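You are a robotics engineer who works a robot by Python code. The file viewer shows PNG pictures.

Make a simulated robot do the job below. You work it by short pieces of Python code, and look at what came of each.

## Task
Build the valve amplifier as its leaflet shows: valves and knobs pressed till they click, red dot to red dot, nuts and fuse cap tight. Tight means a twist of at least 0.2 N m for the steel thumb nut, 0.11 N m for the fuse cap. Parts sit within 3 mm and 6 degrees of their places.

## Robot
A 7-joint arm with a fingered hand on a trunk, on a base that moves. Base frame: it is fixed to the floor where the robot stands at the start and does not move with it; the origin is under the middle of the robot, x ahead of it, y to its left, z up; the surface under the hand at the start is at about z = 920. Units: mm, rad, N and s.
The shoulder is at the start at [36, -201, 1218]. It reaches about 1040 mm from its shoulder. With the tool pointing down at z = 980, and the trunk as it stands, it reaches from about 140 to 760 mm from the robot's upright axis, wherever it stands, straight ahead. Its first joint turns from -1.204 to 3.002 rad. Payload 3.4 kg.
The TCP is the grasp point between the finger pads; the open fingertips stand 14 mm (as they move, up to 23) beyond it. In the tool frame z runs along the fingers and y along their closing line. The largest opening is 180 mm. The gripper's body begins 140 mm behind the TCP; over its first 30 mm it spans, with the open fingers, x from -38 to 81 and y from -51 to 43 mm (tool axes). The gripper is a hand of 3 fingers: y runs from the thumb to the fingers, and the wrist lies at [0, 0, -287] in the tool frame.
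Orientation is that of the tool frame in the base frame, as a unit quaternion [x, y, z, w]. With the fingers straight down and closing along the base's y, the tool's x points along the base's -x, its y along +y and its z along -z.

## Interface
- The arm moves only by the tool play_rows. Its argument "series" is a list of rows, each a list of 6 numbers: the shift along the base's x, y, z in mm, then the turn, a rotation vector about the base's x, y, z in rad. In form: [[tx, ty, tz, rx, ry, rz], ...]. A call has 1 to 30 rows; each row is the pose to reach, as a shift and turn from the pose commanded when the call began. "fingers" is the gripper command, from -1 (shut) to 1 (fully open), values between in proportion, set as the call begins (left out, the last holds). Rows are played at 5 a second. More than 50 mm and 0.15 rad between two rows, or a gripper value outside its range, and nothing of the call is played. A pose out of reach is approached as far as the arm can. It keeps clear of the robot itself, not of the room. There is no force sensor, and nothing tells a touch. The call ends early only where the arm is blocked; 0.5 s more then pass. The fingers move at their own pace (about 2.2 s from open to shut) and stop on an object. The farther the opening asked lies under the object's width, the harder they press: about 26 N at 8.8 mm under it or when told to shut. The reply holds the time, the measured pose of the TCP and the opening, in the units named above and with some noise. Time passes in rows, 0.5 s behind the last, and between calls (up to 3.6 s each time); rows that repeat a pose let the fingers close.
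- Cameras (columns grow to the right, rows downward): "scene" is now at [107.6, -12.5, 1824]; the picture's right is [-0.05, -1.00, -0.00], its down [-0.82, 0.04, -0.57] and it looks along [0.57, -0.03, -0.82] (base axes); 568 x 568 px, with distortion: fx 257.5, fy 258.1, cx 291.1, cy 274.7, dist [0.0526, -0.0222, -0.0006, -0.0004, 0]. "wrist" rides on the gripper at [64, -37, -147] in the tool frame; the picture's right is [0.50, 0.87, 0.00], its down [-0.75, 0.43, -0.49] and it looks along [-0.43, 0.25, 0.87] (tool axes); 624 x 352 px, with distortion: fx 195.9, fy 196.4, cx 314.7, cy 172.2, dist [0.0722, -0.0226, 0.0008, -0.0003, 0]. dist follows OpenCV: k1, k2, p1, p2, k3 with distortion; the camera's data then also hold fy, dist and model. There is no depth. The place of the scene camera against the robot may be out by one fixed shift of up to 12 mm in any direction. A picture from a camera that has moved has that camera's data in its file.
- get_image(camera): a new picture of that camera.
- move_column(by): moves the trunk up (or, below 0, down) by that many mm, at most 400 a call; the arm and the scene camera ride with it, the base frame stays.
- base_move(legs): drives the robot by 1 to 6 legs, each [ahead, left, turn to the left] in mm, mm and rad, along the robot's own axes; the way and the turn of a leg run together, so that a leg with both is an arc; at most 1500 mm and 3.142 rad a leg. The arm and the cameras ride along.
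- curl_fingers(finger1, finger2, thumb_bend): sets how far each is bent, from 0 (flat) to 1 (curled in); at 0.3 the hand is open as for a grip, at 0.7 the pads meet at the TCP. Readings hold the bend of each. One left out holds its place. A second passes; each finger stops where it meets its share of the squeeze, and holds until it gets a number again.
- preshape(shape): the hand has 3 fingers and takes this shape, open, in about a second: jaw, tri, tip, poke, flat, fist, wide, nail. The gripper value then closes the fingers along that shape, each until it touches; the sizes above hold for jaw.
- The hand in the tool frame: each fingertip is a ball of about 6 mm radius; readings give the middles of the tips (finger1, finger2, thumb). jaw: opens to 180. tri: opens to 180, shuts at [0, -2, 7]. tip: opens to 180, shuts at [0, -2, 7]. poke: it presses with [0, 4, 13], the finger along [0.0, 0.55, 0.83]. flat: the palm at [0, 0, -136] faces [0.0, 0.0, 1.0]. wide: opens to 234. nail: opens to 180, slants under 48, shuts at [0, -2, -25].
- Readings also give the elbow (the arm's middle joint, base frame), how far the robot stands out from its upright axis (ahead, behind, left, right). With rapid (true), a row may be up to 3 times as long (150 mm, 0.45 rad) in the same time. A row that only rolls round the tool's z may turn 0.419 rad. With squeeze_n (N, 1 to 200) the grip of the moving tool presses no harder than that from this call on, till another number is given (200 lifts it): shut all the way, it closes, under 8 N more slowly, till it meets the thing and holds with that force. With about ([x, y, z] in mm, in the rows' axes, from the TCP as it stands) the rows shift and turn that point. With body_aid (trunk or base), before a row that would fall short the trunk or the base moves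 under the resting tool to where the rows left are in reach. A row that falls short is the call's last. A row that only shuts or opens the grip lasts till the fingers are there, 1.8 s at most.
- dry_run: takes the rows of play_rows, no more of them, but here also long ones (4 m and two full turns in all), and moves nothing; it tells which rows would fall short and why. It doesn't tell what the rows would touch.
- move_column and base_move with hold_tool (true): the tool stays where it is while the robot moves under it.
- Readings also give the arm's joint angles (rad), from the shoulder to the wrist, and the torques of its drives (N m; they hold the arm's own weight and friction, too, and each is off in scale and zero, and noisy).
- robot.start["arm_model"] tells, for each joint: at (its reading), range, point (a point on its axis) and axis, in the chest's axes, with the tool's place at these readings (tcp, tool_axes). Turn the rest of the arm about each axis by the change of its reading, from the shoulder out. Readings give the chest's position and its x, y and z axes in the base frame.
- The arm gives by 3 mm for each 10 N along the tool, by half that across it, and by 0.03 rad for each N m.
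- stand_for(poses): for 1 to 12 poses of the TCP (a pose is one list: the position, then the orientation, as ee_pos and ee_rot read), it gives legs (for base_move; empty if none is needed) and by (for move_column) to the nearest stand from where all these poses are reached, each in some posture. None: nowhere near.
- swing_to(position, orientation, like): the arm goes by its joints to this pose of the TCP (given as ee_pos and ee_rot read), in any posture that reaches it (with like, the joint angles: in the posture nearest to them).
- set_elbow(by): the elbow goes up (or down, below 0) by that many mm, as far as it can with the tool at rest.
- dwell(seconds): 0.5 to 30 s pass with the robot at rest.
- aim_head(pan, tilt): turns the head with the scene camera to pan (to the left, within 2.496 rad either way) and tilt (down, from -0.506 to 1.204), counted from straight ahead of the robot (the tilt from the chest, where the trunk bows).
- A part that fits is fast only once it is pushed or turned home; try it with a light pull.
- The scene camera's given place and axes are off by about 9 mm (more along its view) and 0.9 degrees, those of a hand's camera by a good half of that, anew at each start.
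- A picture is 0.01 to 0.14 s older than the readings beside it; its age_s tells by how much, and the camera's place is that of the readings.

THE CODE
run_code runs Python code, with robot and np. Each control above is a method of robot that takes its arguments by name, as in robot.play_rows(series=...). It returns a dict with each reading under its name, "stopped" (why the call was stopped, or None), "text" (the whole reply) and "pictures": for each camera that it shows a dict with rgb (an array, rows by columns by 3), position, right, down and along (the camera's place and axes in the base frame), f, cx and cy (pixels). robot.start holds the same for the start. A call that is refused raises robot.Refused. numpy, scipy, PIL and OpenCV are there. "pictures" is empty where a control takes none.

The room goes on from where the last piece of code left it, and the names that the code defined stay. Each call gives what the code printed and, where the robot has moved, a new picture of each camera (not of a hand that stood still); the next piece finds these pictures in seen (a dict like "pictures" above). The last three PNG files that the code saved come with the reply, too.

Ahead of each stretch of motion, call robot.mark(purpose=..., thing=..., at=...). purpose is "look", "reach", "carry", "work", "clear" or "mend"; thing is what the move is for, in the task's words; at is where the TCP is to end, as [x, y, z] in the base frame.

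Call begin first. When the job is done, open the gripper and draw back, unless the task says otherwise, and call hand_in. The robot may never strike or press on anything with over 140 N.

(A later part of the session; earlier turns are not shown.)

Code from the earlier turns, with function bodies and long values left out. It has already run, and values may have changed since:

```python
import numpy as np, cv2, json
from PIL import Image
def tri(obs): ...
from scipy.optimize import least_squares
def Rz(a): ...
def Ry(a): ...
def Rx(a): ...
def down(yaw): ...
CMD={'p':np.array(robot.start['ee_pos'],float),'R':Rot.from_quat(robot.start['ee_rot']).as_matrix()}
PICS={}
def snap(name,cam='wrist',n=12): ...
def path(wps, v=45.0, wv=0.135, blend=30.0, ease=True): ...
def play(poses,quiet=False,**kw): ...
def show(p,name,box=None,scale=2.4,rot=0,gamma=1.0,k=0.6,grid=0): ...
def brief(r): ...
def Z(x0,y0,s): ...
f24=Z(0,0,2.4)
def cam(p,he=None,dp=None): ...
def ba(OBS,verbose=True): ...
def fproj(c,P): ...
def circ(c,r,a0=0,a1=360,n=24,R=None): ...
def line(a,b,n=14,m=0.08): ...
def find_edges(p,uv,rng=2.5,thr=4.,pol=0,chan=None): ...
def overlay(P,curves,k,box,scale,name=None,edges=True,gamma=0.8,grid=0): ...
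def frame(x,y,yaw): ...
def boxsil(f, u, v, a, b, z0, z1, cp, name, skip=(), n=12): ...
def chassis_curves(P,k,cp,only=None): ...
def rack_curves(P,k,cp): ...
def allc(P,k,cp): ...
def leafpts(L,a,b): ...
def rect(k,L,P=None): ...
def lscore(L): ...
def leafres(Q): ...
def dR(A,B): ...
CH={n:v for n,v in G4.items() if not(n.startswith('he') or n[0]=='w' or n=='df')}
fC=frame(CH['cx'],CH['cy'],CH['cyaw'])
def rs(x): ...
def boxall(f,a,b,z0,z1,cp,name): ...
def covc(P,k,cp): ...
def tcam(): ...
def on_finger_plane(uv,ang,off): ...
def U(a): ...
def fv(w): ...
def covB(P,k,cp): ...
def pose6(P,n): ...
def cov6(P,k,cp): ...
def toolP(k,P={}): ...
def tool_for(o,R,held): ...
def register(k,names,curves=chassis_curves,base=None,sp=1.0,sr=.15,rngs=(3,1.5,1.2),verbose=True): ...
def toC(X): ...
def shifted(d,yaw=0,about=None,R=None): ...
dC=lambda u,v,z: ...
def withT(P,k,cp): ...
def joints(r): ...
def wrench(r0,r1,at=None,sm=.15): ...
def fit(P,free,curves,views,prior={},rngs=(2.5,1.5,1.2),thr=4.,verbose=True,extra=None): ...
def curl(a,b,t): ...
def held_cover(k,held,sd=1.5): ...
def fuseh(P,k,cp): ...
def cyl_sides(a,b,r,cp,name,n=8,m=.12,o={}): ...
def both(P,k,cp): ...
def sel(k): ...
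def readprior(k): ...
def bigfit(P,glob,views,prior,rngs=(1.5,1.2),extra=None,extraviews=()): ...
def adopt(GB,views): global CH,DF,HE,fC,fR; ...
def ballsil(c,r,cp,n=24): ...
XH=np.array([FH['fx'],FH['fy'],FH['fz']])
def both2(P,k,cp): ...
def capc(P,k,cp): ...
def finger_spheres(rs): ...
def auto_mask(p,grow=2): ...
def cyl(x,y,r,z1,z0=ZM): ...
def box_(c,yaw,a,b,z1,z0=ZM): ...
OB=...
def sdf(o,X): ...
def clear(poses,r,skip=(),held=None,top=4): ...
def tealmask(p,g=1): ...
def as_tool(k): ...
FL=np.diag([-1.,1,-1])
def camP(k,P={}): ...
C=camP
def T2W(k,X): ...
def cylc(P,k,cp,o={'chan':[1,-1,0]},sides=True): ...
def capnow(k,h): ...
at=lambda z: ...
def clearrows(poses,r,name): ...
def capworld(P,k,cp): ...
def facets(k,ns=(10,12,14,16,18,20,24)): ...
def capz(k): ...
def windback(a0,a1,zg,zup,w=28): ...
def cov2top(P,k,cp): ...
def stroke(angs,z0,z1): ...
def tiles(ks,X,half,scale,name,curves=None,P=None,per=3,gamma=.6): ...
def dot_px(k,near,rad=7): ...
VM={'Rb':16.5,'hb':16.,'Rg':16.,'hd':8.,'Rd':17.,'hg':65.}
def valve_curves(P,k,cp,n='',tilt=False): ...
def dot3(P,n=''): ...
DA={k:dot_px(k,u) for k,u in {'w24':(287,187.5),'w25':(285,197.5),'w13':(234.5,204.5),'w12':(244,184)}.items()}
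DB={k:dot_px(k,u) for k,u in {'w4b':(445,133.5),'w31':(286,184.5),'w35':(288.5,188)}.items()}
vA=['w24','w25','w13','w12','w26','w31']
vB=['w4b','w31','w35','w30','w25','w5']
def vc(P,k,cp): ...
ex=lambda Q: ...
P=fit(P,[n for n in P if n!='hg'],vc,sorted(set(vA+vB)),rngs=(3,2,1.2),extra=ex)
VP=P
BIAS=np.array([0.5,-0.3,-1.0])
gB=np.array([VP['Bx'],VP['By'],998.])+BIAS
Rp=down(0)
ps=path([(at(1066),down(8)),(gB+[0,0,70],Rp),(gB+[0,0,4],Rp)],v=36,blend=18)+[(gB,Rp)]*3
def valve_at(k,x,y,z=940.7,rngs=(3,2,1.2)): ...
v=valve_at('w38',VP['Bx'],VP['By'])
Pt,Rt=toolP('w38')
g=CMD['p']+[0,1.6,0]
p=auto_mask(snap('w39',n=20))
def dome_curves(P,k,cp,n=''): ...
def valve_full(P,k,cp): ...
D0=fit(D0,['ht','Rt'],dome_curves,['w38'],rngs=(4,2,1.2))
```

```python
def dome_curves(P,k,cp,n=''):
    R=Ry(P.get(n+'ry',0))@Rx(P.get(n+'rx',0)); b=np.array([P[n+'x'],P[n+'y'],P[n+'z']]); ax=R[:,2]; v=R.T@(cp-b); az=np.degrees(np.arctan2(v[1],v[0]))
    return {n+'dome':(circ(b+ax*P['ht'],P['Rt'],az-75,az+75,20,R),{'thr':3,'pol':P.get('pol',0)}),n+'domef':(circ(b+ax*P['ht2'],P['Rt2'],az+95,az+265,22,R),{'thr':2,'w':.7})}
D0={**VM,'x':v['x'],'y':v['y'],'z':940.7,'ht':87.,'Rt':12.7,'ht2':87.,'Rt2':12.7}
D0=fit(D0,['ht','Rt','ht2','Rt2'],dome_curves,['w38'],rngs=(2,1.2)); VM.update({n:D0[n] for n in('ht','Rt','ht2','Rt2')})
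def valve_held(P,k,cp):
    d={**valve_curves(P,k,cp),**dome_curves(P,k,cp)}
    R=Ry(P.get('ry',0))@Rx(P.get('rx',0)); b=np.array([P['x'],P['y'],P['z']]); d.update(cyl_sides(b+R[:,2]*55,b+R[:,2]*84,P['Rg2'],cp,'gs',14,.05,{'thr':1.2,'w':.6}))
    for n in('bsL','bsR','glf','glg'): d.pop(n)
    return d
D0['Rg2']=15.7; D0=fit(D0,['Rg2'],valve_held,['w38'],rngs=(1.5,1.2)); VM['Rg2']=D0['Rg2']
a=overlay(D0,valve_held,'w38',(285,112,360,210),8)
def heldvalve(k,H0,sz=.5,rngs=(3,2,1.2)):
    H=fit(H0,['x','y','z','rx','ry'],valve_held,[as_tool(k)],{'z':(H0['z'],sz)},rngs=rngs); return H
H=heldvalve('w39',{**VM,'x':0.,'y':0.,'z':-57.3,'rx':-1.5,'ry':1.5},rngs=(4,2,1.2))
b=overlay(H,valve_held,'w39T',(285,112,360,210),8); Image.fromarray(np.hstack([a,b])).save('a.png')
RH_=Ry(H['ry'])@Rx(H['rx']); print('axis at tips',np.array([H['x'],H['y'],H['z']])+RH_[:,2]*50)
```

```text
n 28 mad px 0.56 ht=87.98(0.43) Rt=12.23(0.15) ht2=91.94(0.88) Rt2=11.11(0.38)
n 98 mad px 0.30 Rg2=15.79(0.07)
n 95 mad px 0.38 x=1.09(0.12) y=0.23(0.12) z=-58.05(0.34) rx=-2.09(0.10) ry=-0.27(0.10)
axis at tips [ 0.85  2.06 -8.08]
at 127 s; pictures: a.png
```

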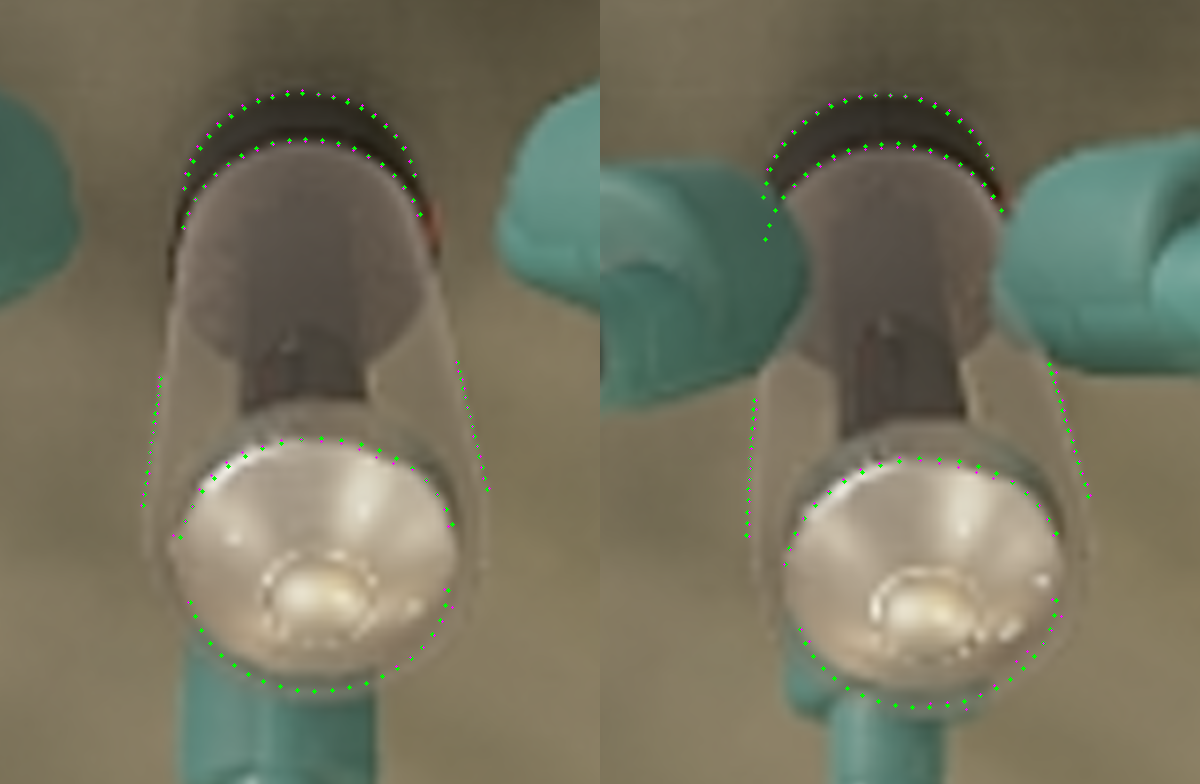

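```python
def held_frame(H,a):
    # pose of the part in the tool frame: origin, axes (x toward the dot, z up the part)
    R=Ry(H['ry'])@Rx(H['rx'])@Rz(a); return FL@np.array([H['x'],H['y'],H['z']]),FL@R
def yaw_of(Rt): M=Rt@FL; return np.degrees(np.arctan2(M[1,0],M[0,0]))
aH=VP['Ba']-yaw_of(toolP('w39')[1]); HF=held_frame(H,aH)
SK=lambda i:fC([0,(2.5-i)*60,CH['zs']])
RS=Rz(CH['cyaw']+180)
Pg,Rg=tool_for(SK(1)+[0,0,10.7+4],RS,HF); print(Pg,yaw_of(Rg))
def vspheres(HF): return np.array([(*(HF[0]+HF[1][:,2]*z),r) for z,r in ((-3,8),(14,16),(40,16),(70,16))])
g=CMD['p'].copy()
ps=path([(g+[0,0,124],Rp),(Pg+BIAS+[0,0,56],Rg),(Pg+BIAS+[0,0,5],Rg)],v=42,blend=26)+[(Pg+BIAS,Rg)]*4
OB.pop('bigB'); clear(ps,18,held=vspheres(HF),top=5)
robot.mark(purpose='carry',thing='big valve',at=(Pg-[0,0,15]).tolist())
r=play(ps); rfree=r
p=auto_mask(snap('w40',n=20)); show(p,'b.png')
```

```text
[ 461.85  182.97 1064.42] 48.80171502069177
clear [('sock1', (2.4, 13)), ('cover2', (13.9, 8)), ('chassis', (14.4, 13)), ('mat', (19.3, 0)), ('cover1', (20.9, 9))]
t 130.9 stop None tcp [ 459.61  182.64 1065.12] dp [-2.74 -0.03  1.7 ] drot [ 0.17  0.32 -0.15] w 26.2 bend [0.65, 0.64, 0.65]
   tips [[15.1, 9.7, 7.1], [-16.8, 10.2, 6.4], [-0.2, -17.2, 5.0]] q [1.819, 0.007, -1.491, 1.311, -1.363, 1.684, 2.049] tau [23.31, 1.54, 10.57, -1.65, 0.89, -0.16, -0.09] roll [1.571, -5.061]
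at 131 s; pictures: scene, wrist, b.png
```

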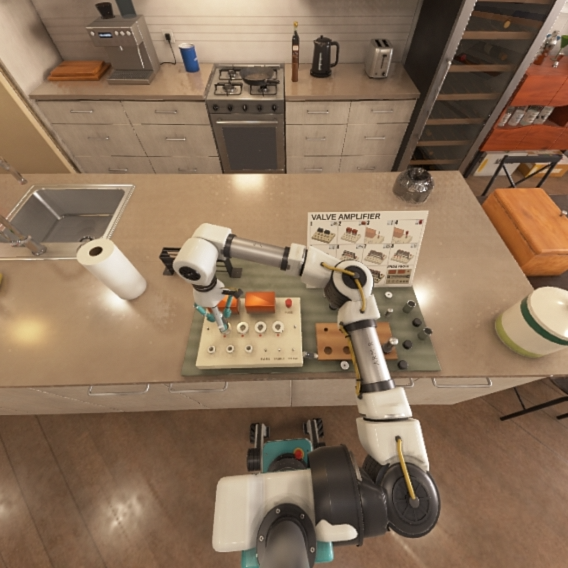

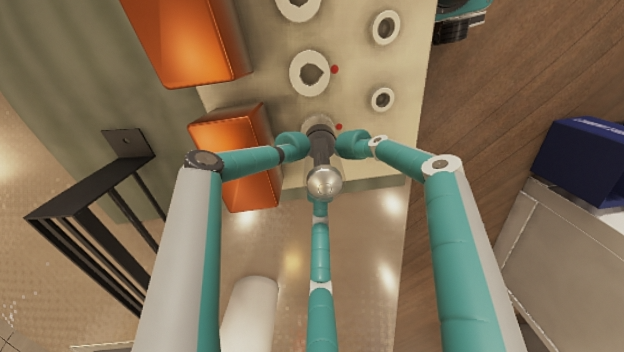

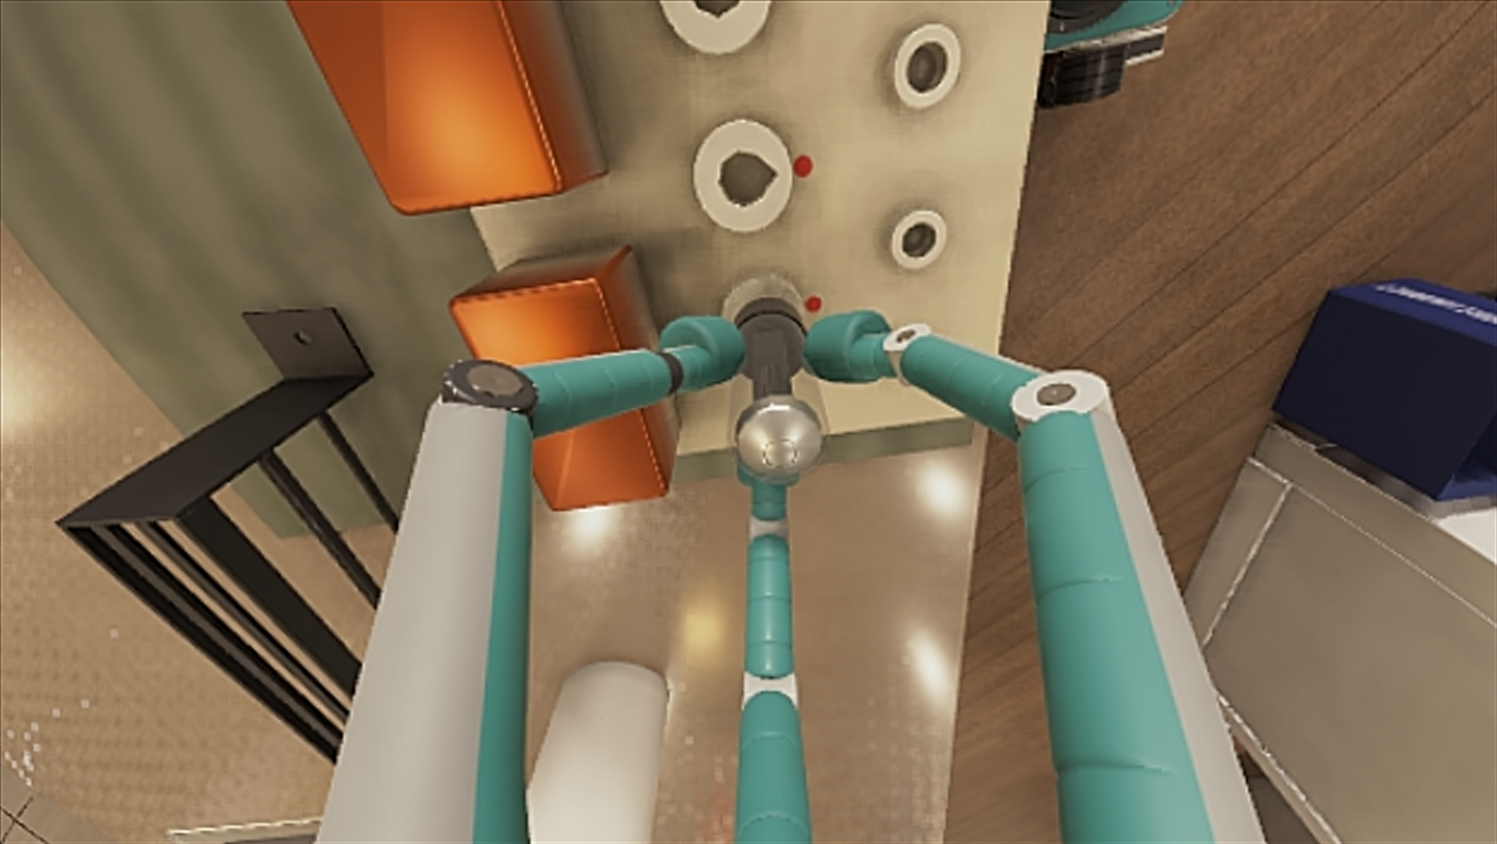

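```python
def chassis2(P,k,cp):
    d=both(P,k,cp); f=frame(P['cx'],P['cy'],P['cyaw'])
    for i in range(3):
        c=f([P['ut'],P['vt']+(1-i)*60,P['zt']]); az=np.degrees(np.arctan2(*(c-cp)[[1,0]])); d['to%d'%(i+1)]=(circ(c,11.9,az-80,az+80,10),{'w':.4,'thr':2.5})
    return d
def valve_report(k,H,a,i):
    H=heldvalve(k,H); HF=held_frame(H,a); Pt,Rt=toolP(k); b=Pt+Rt@HF[0]; R=Rt@HF[1]
    print('tcp',Pt,'true-cmd',Pt-PICS[k]['cmd'][0],'| base-socket',b-SK(i),'spigot end',b-10.7*R[:,2]-SK(i),'lean',np.degrees(R[:2,2]),'dot',np.degrees(np.arctan2(R[1,0],R[0,0]))%360)
    return H,b,R
register('w40',['sh2','so2','so3','d1','d2','th2','th3','cF','cL'],curves=chassis2,sp=.7,sr=.12)
overlay(register.P,register.cf,'w40',(250,0,450,210),5,'a.png')
H,b,R=valve_report('w40',H,aH,1); overlay(H,valve_held,'w40T',(285,105,360,210),9,'b.png')
```

```text
n 97 mad px 0.23 w40_0=0.82(0.15) w40_1=0.81(0.14) w40_2=-1.20(0.21) w40_3=0.14(0.09) w40_4=-0.18(0.09) w40_5=-0.02(0.06)
n 100 mad px 0.57 x=1.82(0.13) y=0.45(0.13) z=-59.69(0.33) rx=-2.03(0.10) ry=-0.05(0.11)
tcp [ 460.44  183.45 1063.92] true-cmd [-1.92  0.78  0.5 ] | base-socket [-1.28  1.54 12.58] spigot end [-1.34  1.57  1.88] lean [ 0.33 -0.19] dot 177.02252804008583
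at 131 s; pictures: a.png, b.png
```

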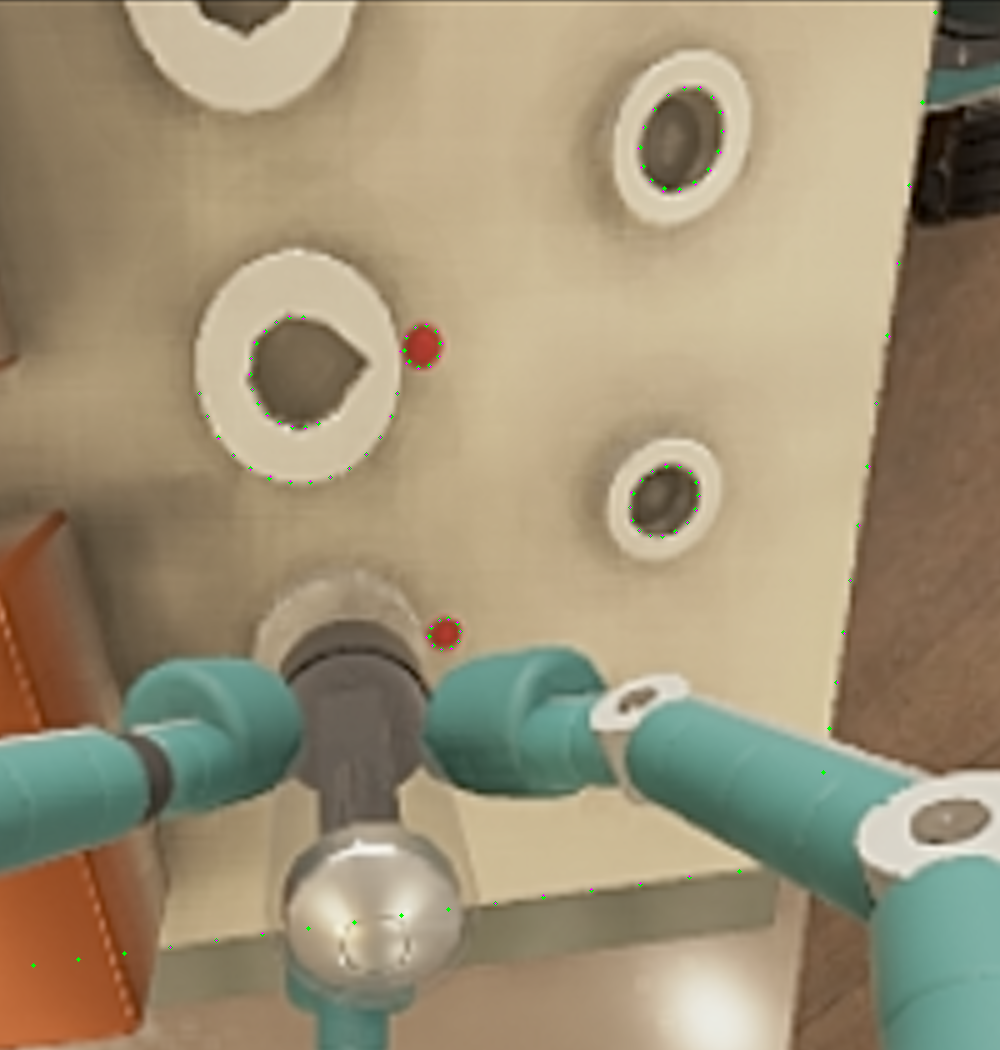

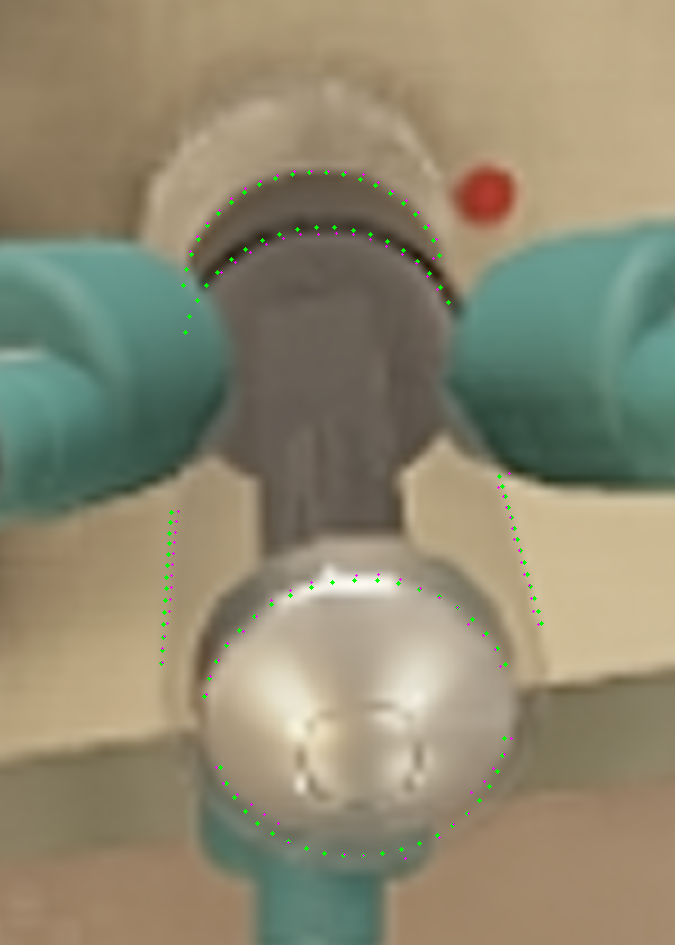

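```python
def heldvalve(k,H0,sz=.12,rngs=(3,2,1.2)): return fit(H0,['x','y','z','rx','ry'],valve_held,[as_tool(k)],{'z':(H0['z'],sz)},rngs=rngs)
H['z']=-58.; H,b,R=valve_report('w40',H,aH,1)
g=CMD['p']+[0.8,-0.7,0]; Rg=CMD['R']
robot.mark(purpose='work',thing='big valve',at=(g-[0,0,15]).tolist())
r=play([(g-[0,0,z],Rg) for z in (1,2.5,5,8,8)]); print(wrench(rfree,r,SK(1))[0])
p=auto_mask(snap('w41',n=16)); register('w41',['sh2','so2','so3','d1','d2','th2','th3','cF'],curves=chassis2,sp=.7,sr=.12); H,b,R=valve_report('w41',H,aH,1)
```

```text
n 97 mad px 0.64 x=1.49(0.12) y=0.21(0.12) z=-58.08(0.12) rx=-1.97(0.10) ry=-0.22(0.10)
tcp [ 460.44  183.45 1063.92] true-cmd [-1.92  0.78  0.5 ] | base-socket [-1.26  1.08 14.18] spigot end [-1.31  1.15  3.48] lean [ 0.26 -0.35] dot 177.01653482957124
t 132.1 stop None tcp [ 461.2   183.15 1058.2 ] dp [-1.95  1.18  2.78] drot [ 0.06  0.17 -0.22] w 26.2 bend [0.64, 0.64, 0.65]
   tips [[15.1, 9.7, 7.1], [-16.8, 10.2, 6.4], [-0.2, -17.2, 5.0]] q [1.812, 0.005, -1.496, 1.311, -1.37, 1.676, 2.049] tau [22.41, 1.01, 9.73, -0.7, 0.84, -0.35, -0.04] roll [1.571, -5.061]
[ 0.55 -0.65  2.86  0.01  0.06  0.04]
n 89 mad px 0.27 w41_0=0.23(0.15) w41_1=1.04(0.15) w41_2=-0.22(0.25) w41_3=0.05(0.10) w41_4=-0.08(0.10) w41_5=0.04(0.06)
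n 99 mad px 0.71 x=1.26(0.12) y=-0.68(0.12) z=-58.22(0.12) rx=-2.97(0.10) ry=0.01(0.10)
tcp [ 461.43  184.19 1057.98] true-cmd [-1.72  2.22  2.56] | base-socket [0.3  0.87 8.06] spigot end [ 0.37  0.74 -2.64] lean [-0.39  0.68] dot 177.01593899204855
at 132 s; pictures: scene, wrist
```

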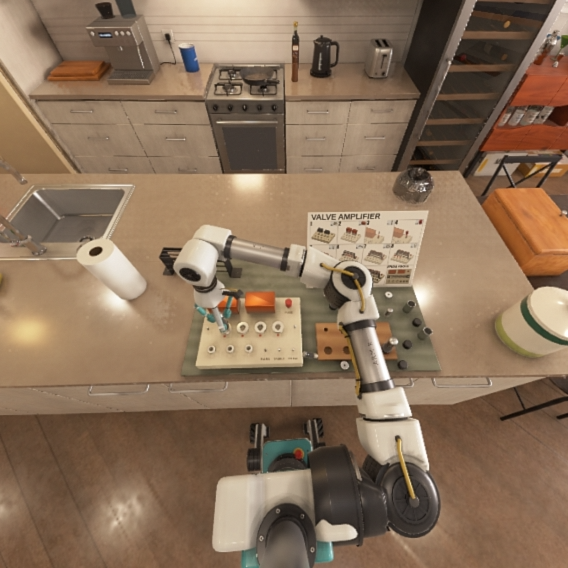

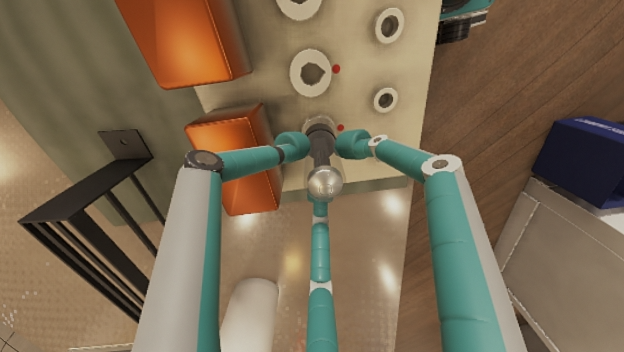

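```python
g=CMD['p']+[0,-0.8,0]
r=play([(g-[0,0,z],Rg) for z in (2,5,5)]); print(wrench(rfree,r,SK(1))[0])
p=auto_mask(snap('w42',n=16)); register('w42',['sh2','so2','so3','d1','d2','th2','th3','cF'],curves=chassis2,sp=.7,sr=.12); H,b,R=valve_report('w42',H,aH,1)
Image.fromarray(np.hstack([show(PICS[k],None,(295,105,350,205),9,gamma=.7,grid=10) for k in('w40','w41','w42')])).save('a.png')
```

```text
t 132.9 stop None tcp [ 463.41  182.99 1055.07] dp [0.26 1.82 4.65] drot [ 0.27  0.19 -0.12] w 26.2 bend [0.65, 0.64, 0.65]
   tips [[15.1, 9.7, 7.1], [-17.2, 9.6, 6.0], [0.4, -15.9, 6.3]] q [1.806, 0.01, -1.499, 1.314, -1.374, 1.67, 2.046] tau [21.15, 1.21, 8.49, -0.44, 0.5, -0.11, -0.08] roll [1.571, -5.061]
[0.36 0.07 5.71 0.   0.06 0.01]
n 84 mad px 0.18 w42_0=-1.10(0.15) w42_1=-0.48(0.15) w42_2=-0.30(0.26) w42_3=-0.01(0.10) w42_4=-0.10(0.10) w42_5=-0.02(0.06)
n 98 mad px 0.66 x=1.79(0.12) y=0.71(0.12) z=-58.34(0.12) rx=-1.36(0.09) ry=-0.50(0.10)
tcp [ 462.32  182.51 1054.77] true-cmd [-0.83  1.34  4.35] | base-socket [0.47 0.66 4.78] spigot end [ 0.38  0.83 -5.91] lean [ 0.5  -0.91] dot 177.02664642211545
at 133 s; pictures: scene, wrist, a.png
```

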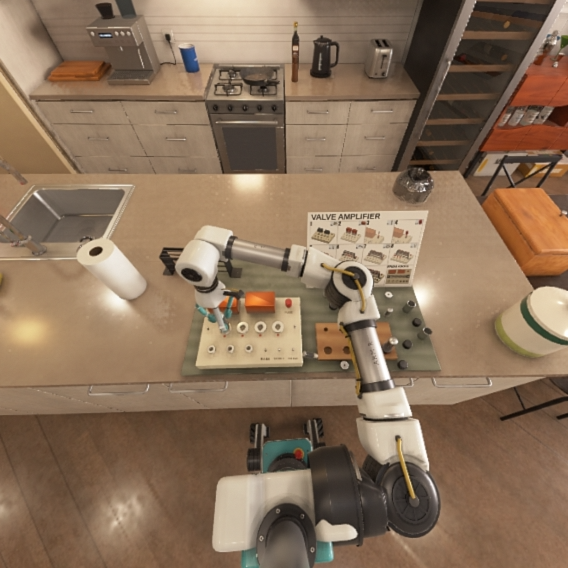

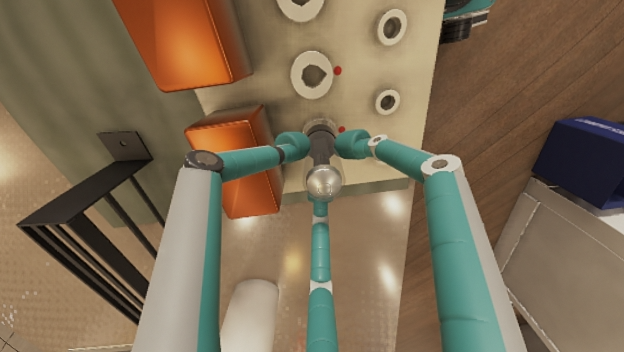

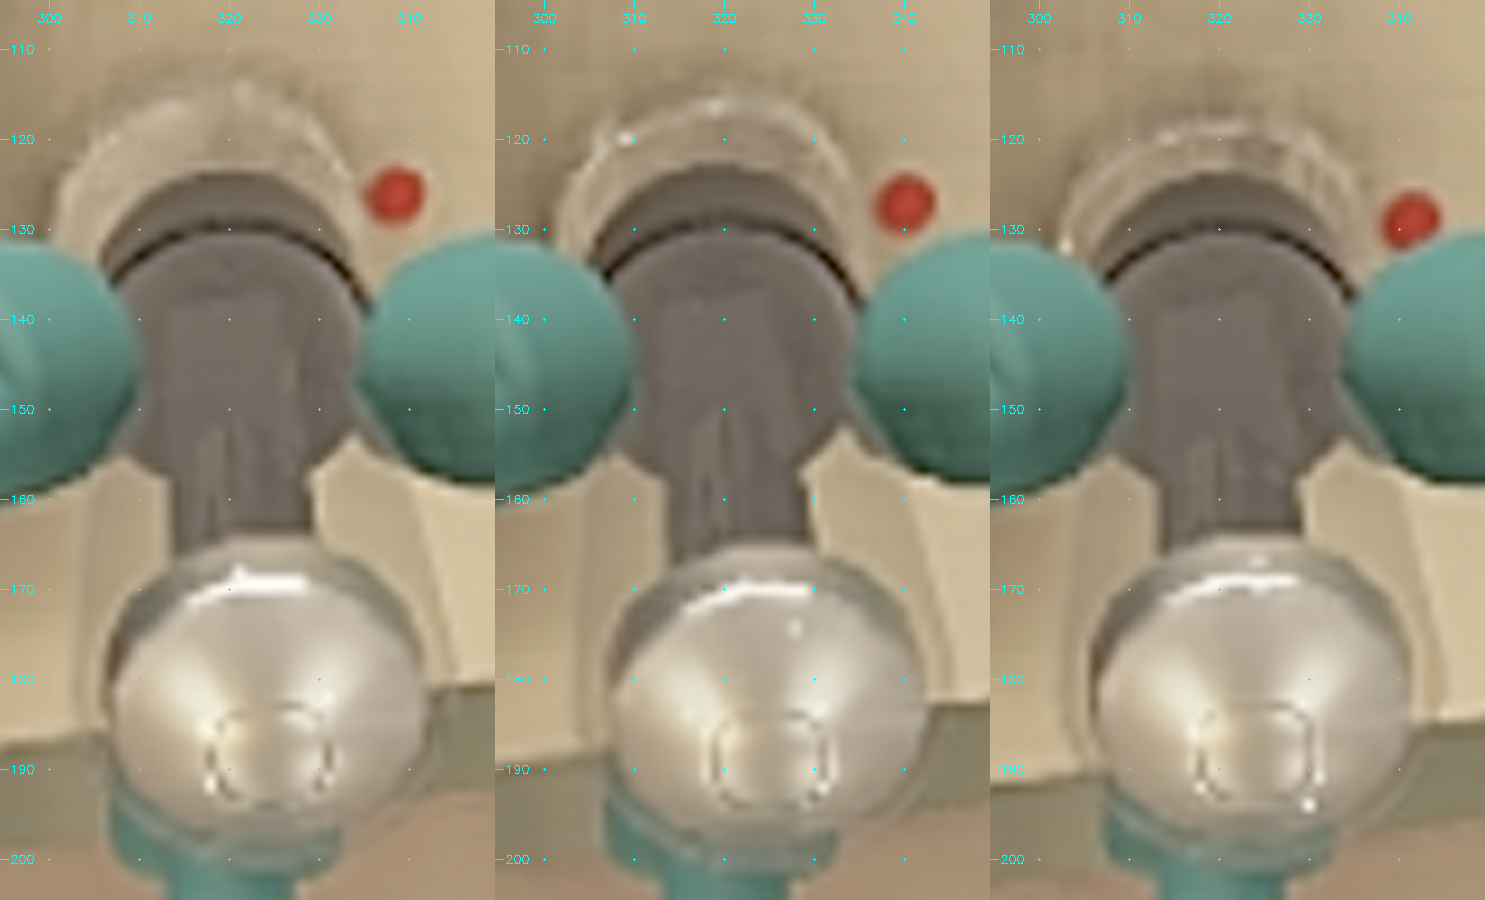

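```python
g=CMD['p'].copy()
r=play([(g-[0,0,z],Rg) for z in (3,6,9,9)]); print(wrench(rfree,r,SK(1))[0])
p=auto_mask(snap('w43',n=16)); register('w43',['sh2','so2','so3','d1','d2','th2','th3','cF'],curves=chassis2,sp=.7,sr=.12); H,b,R=valve_report('w43',H,aH,1)
Image.fromarray(np.hstack([show(PICS[k],None,(295,105,350,205),9,gamma=.7,grid=10) for k in('w42','w43')])).save('a.png')
```

```text
t 133.9 stop None tcp [ 462.16  183.72 1051.72] dp [-0.99  2.55 10.3 ] drot [ 0.52  0.14 -0.21] w 27.1 bend [0.65, 0.64, 0.65]
   tips [[16.2, 9.9, 6.1], [-17.2, 9.6, 6.0], [0.4, -15.9, 6.3]] q [1.799, 0.012, -1.503, 1.318, -1.379, 1.662, 2.049] tau [16.63, -0.96, 3.79, 0.57, -0.15, -0.17, -0.05] roll [1.571, -5.061]
[ 1.1  -0.57 17.86  0.05  0.11  0.03]
n 85 mad px 0.19 w43_0=-0.04(0.14) w43_1=-0.92(0.14) w43_2=-0.90(0.25) w43_3=0.04(0.10) w43_4=-0.13(0.10) w43_5=0.05(0.06)
n 98 mad px 0.66 x=1.50(0.11) y=0.73(0.13) z=-58.44(0.12) rx=-1.99(0.10) ry=0.28(0.10)
tcp [ 462.12  182.8  1050.82] true-cmd [-1.03  1.63  9.39] | base-socket [0.15 1.06 0.75] spigot end [ 0.07  1.1  -9.95] lean [ 0.45 -0.21] dot 177.03922211029052
at 134 s; pictures: scene, wrist, a.png
```

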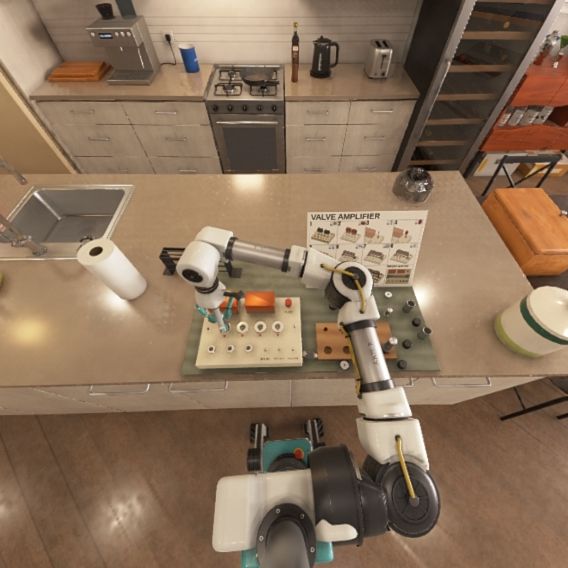

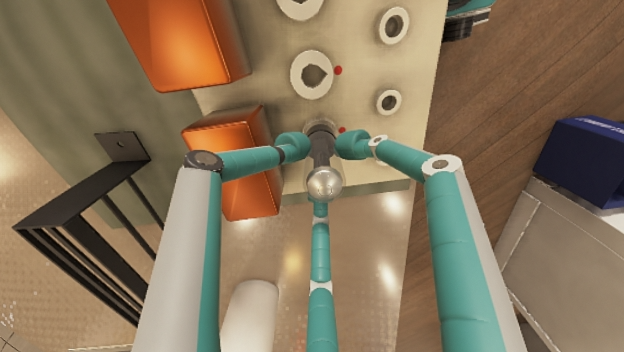

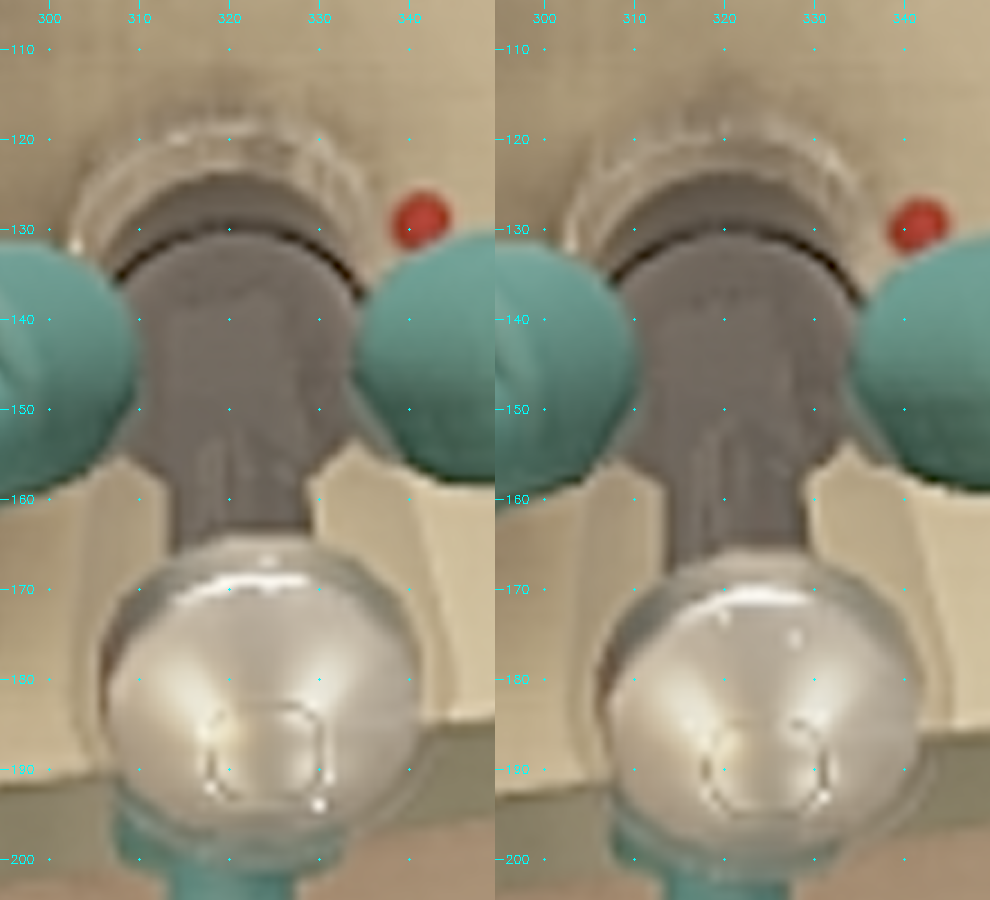

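```python
def valve_height(k,i,z0=None):
    s=SK(i); m=PICS[k]['mask']; PICS[k]['mask']=tealmask(PICS[k])
    q=fit({**VM,'x':s[0],'y':s[1],'z':s[2]+(2 if z0 is None else z0),'rx':0.,'ry':0.},['x','y','z','rx','ry'],valve_held,[k],{'x':(s[0],.03),'y':(s[1],.03),'rx':(0,.5),'ry':(0,.5)},rngs=(2,1.2),verbose=False)
    PICS[k]['mask']=m; print(k,'base above socket %.2f'%(q['z']-s[2]),'lean %.1f %.1f'%(q['rx'],q['ry']),'tcp z %.1f'%toolP(k)[0][2],{n:round(float(np.mean(v)),2) for (kk,n),v in fit.R.items()}); return q
for k,z in (('w41',9),('w42',6),('w43',2)): q=valve_height(k,1,z)
def withsock(P,k,cp):
    d=valve_held(P,k,cp); d['so']=circ(SK(1),CH['Rs'],n=60); return d
overlay(q,withsock,'w43',(295,105,350,205),11,'a.png',gamma=.7)
```

```text
w41 base above socket 9.24 lean -0.7 -0.4 tcp z 1058.0 {'bot': 0.07, 'gl': 0.37, 'gsL': 0.59, 'gsR': -0.82, 'dome': 0.05, 'domef': 0.37}
w42 base above socket 6.65 lean 0.5 0.2 tcp z 1054.8 {'bot': -0.19, 'gl': 0.23, 'gsL': -0.37, 'gsR': 0.33, 'dome': 0.11, 'domef': -0.02}
w43 base above socket 3.75 lean 0.7 0.1 tcp z 1050.8 {'bot': -0.09, 'gl': 0.52, 'gsL': 0.45, 'gsR': -0.47, 'dome': -0.11, 'domef': 0.11}
at 134 s; pictures: a.png
```

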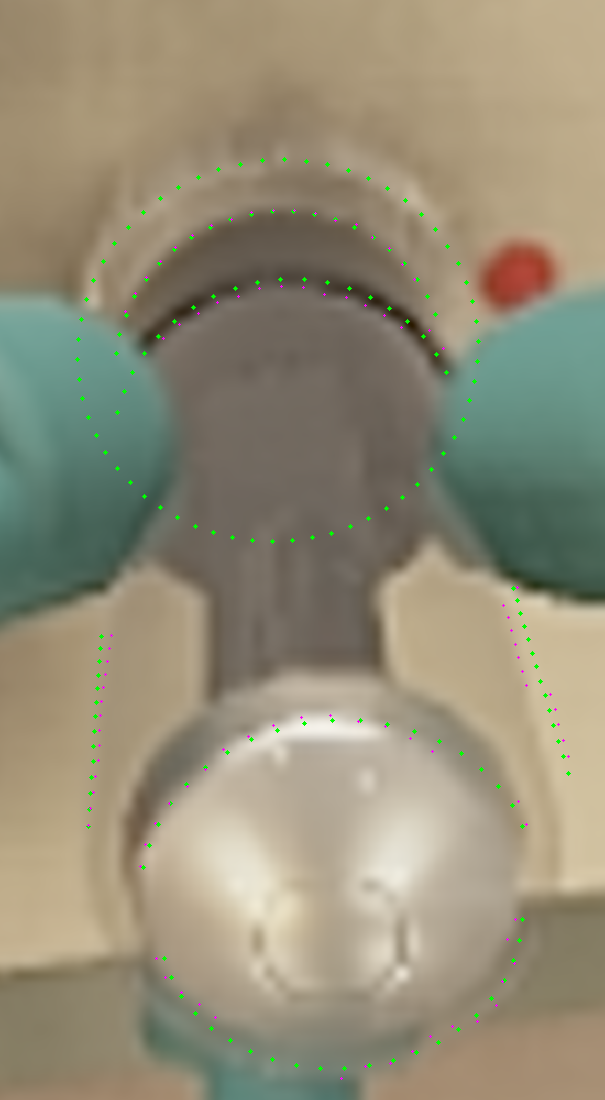

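```python
g=CMD['p']+[0,-0.5,0]
r=play([(g-[0,0,z],Rg) for z in (2,4.5,7,7)],fingers=-1,squeeze_n=30); print(wrench(rfree,r,SK(1))[0])
p=auto_mask(snap('w44',n=16)); register('w44',['sh2','so2','so3','d1','d2','th2','th3','cF'],curves=chassis2,sp=.7,sr=.12); q=valve_height('w44',1,1)
Image.fromarray(np.hstack([show(PICS[k],None,(295,105,350,205),9,gamma=.7,grid=10) for k in('w43','w44')])).save('a.png')
```

```text
t 135.0 stop None tcp [ 462.53  182.74 1046.79] dp [-0.62  2.08 12.37] drot [ 0.5   0.1  -0.26] w 28.4 bend [0.65, 0.64, 0.64]
   tips [[15.0, 10.8, 6.6], [-17.2, 11.0, 6.3], [0.2, -14.7, 4.0]] q [1.792, 0.014, -1.506, 1.321, -1.384, 1.655, 2.047] tau [14.43, 0.03, 1.67, -0.06, -0.78, 0.0, -0.13] roll [0.873, -5.061]
[-0.05  0.22 22.42  0.01  0.03 -0.04]
n 86 mad px 0.25 w44_0=-0.80(0.13) w44_1=0.16(0.13) w44_2=-0.49(0.24) w44_3=0.07(0.09) w44_4=-0.17(0.10) w44_5=0.13(0.06)
w44 base above socket 0.13 lean -0.4 0.0 tcp z 1046.3 {'bot': -0.04, 'gl': 0.37, 'gsL': 0.98, 'gsR': -0.38, 'dome': -0.22, 'domef': -0.01}
at 135 s; pictures: scene, wrist, a.png
```

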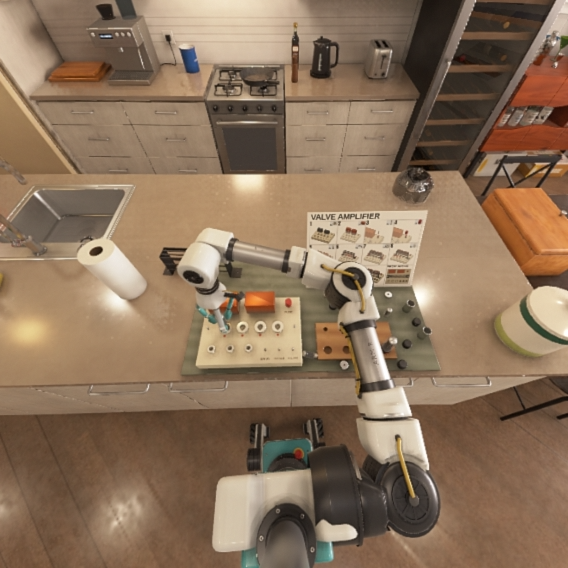

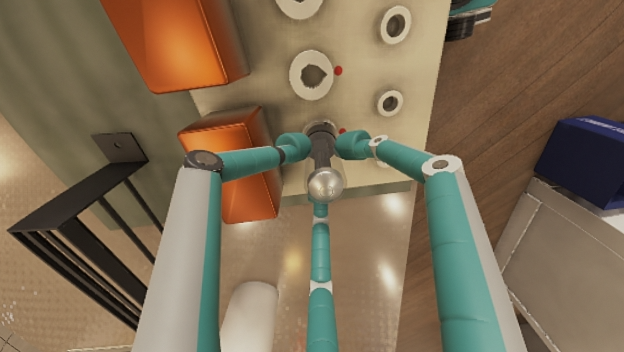

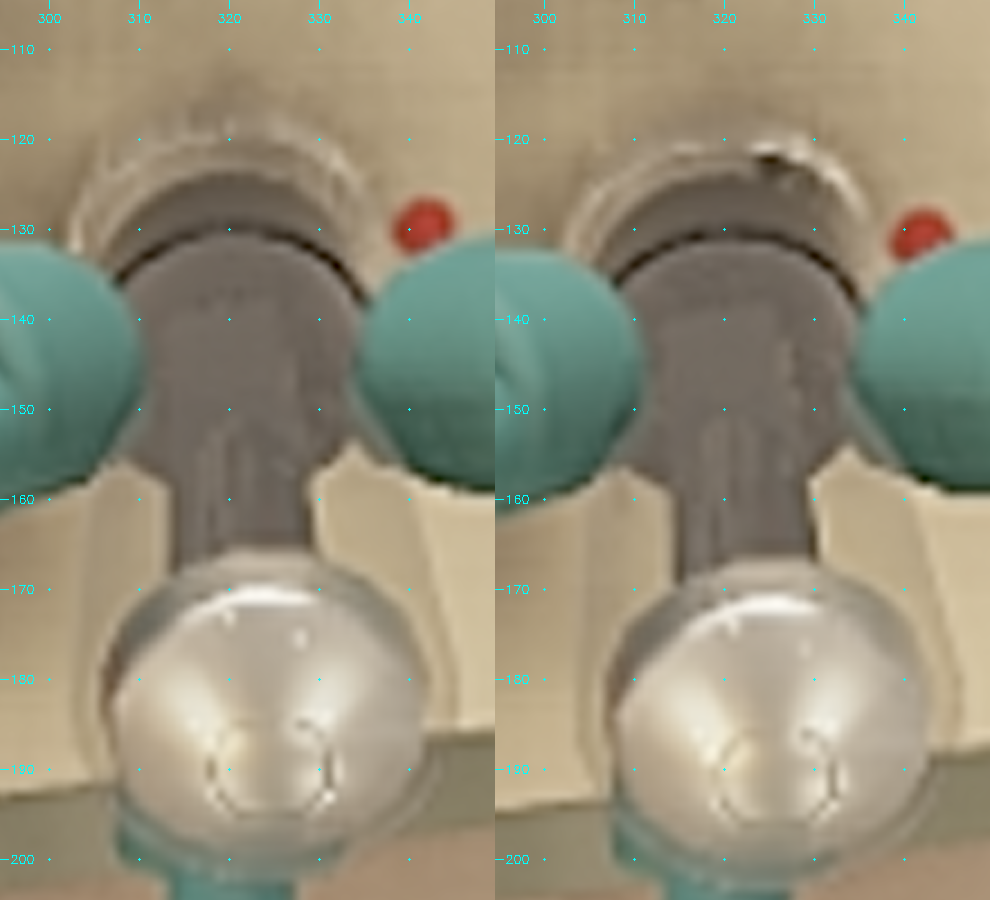

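```python
g=CMD['p'].copy(); g[1]+=0.8
r=play([(np.r_[g[:2],z],Rg) for z in (1041,1047,1051,1051)]); print(wrench(rfree,r,SK(1))[0])
p=auto_mask(snap('w45',n=16)); register('w45',['sh2','so2','so3','d1','d2','th2','th3','cF'],curves=chassis2,sp=.7,sr=.12); q=valve_height('w45',1,1)
```

```text
t 136.1 stop None tcp [ 462.26  183.79 1047.99] dp [-0.89  2.33 -3.01] drot [ 0.12  0.07 -0.14] w 27.7 bend [0.65, 0.64, 0.64]
   tips [[15.6, 11.4, 7.6], [-17.8, 11.5, 6.6], [0.2, -14.7, 4.0]] q [1.803, 0.012, -1.504, 1.328, -1.381, 1.663, 2.056] tau [29.33, 3.53, 14.79, -2.41, 1.22, 0.15, -0.05] roll [1.571, -5.061]
[ -1.21   1.32 -12.57   0.     0.04   0.03]
n 84 mad px 0.24 w45_0=-0.41(0.14) w45_1=-0.77(0.13) w45_2=0.10(0.25) w45_3=-0.03(0.10) w45_4=-0.13(0.10) w45_5=0.04(0.06)
w45 base above socket 0.04 lean -0.5 -0.3 tcp z 1048.1 {'bot': 0.0, 'gl': 0.32, 'gsL': 0.79, 'gsR': -0.5, 'dome': -0.33, 'domef': 0.08}
at 136 s; pictures: scene, wrist
```

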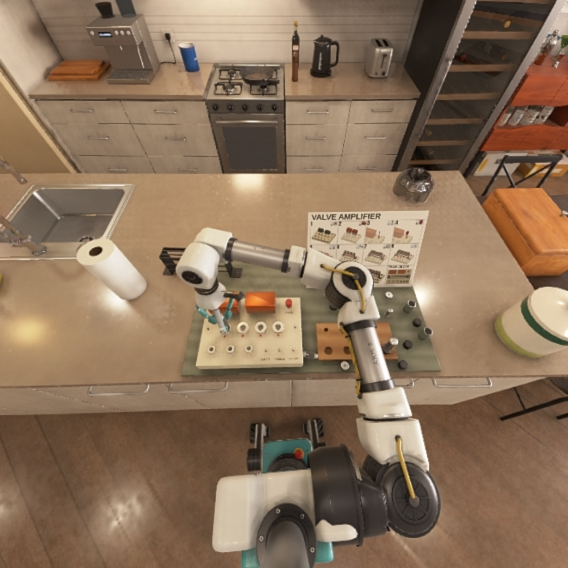

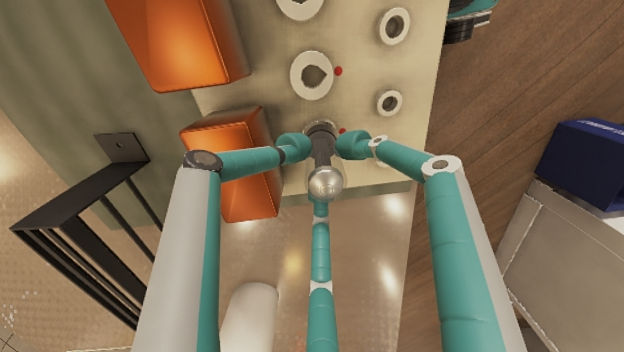

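```python
OB['v1']=cyl(*SK(1)[:2],16.2,1083)
def leave_and_reach(tgt,Rp,thing,ztravel,w=52,skip=(),zin=None,from_thing=None,dz=-3.):
    g=CMD['p'].copy(); R0=CMD['R']; Rv=down(yaw_of(R0))
    ps0=[(g+[0,0,dz],R0),(g+[0,0,dz],R0)]; keep=dict(CMD); CMD['p']=ps0[-1][0]
    up=np.r_[g[:2],ztravel]; over=np.r_[tgt[:2],zin or ztravel]
    ps=path([(up,Rv),(over,Rp),(tgt+[0,0,4],Rp)],v=42,wv=.145,blend=16)+[(tgt,Rp)]*3; CMD.update(keep)
    c=clear(ps0+ps,w/2+6,skip=skip); assert c>2.5
    robot.mark(purpose='clear',thing=from_thing or thing,at=up.tolist()); play(ps0+ps[:1],fingers=fv(w),quiet=True)
    robot.mark(purpose='reach',thing=thing,at=list(map(float,tgt))); return play(ps[1:])
gA=np.array([VP['Ax'],VP['Ay'],998.])+BIAS; Rp=down(159)
r=leave_and_reach(gA,Rp,'big valve',1110,zin=1075)
p=auto_mask(snap('w46',n=16))
v=valve_at('w46',VP['Ax'],VP['Ay']); Pt,Rt=toolP('w46'); print(np.array([v['x'],v['y'],v['z']])-Pt,'true-cmd',Pt-CMD['p'])
overlay(v,valve_curves,'w46',(270,100,370,210),7,'a.png')
```

```text
clear [('v1', (5.8, 3)), ('bigA', (9.4, 22)), ('cover1', (12.6, 0)), ('smallB', (20.1, 22))]
t 142.4 stop None tcp [ 538.29 -207.96  997.72] dp [-1.69 -0.36  0.72] drot [ 0.3   0.06 -0.22] w 53.1 bend [0.59, 0.58, 0.58]
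   tips [[28.1, 16.0, 7.2], [-27.6, 16.6, 6.9], [-0.4, -31.6, 7.0]] q [1.628, 0.867, -1.435, 1.639, -1.552, 1.714, -0.426] tau [21.68, -0.55, 10.99, -0.55, 0.86, -0.07, -0.15] roll [3.316, -2.443]
n 89 mad px 0.30 x=539.28(0.07) y=-207.66(0.06)
[  0.99   0.31 -57.02] true-cmd [-1.69 -0.36  0.72]
at 142 s; pictures: scene, wrist, a.png
```

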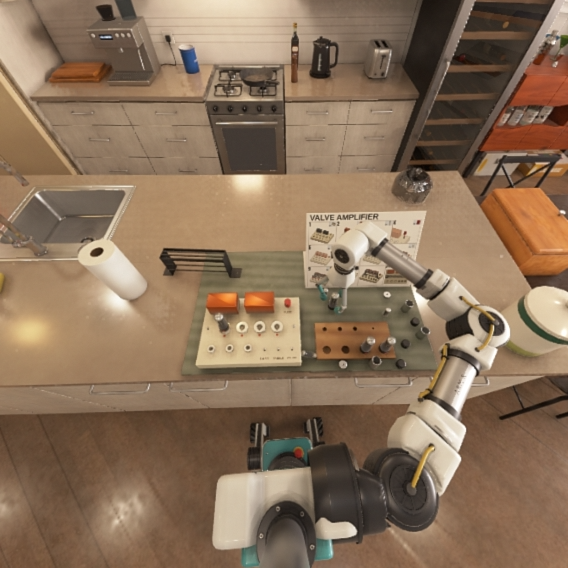

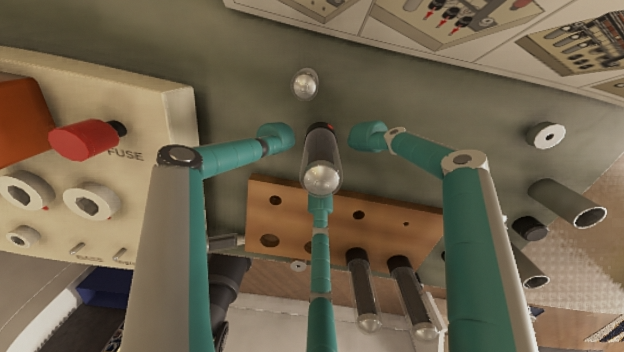

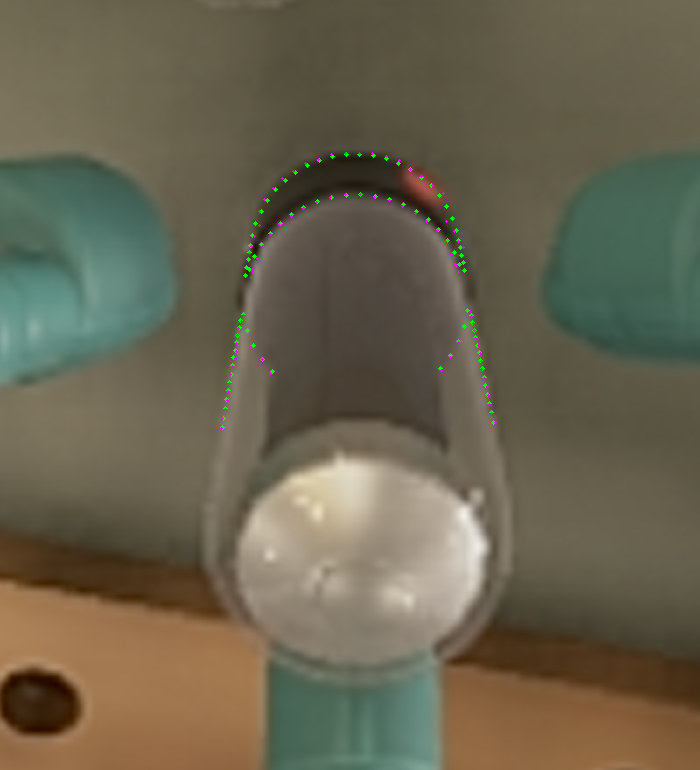

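```python
def grip_valve(k,g,Rp,zb,a_world,sq=20):
    play([(g,Rp)]*2,fingers=fv(41),quiet=True)
    r=play([(g,Rp)]*5,fingers=-1,squeeze_n=sq)
    auto_mask(snap(k,n=20)); Pt,Rt=toolP(k); z=zb-(Pt[2]+r['ee_pos'][2])/2+.3
    H=heldvalve(k,{**VM,'x':0.,'y':0.,'z':z,'rx':0.,'ry':0.},rngs=(4,2,1.2)); H['z']=z
    a=a_world-yaw_of(Rt); return H,dot_in_hand(k,H,a)
def dot_in_hand(k,H,a):
    c=C(k+'T'); u=dot_px(k,fproj(c,dot3({**H,'a':a}))[0],5)
    if u is None: print('dot not seen'); return a
    s=least_squares(lambda x:fproj(c,dot3({**H,'a':x[0]}))[0]-u,[a]); print('dot in hand',s.x[0],'expected',a,'res',s.fun); return (a+s.x[0])/2 if abs(s.x[0]-a)<3 else s.x[0]
g=CMD['p']+[0.4,0.2,0]
H,aH=grip_valve('w47',g,Rp,940.7,VP['Aa'])
overlay(H,valve_held,'w47T',(285,105,360,210),8,'b.png')
```

```text
t 145.1 stop None tcp [ 538.39 -207.96  998.02] dp [-1.99 -0.56  1.02] drot [ 0.3   0.06 -0.21] w 27.4 bend [0.64, 0.65, 0.64]
   tips [[15.4, 10.6, 7.4], [-15.7, 10.3, 6.9], [-0.2, -15.7, 6.5]] q [1.63, 0.867, -1.435, 1.639, -1.55, 1.714, -0.426] tau [21.61, -0.38, 10.89, -0.13, 0.86, -0.2, -0.08] roll [3.316, -2.443]
n 101 mad px 0.34 x=-0.69(0.10) y=-0.94(0.11) z=-56.60(0.12) rx=-2.84(0.08) ry=0.64(0.09)
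dot in hand -189.7306648413922 expected -184.7283709576314 res [ 0.08 -0.1 ]
at 145 s; pictures: scene, wrist, b.png
```

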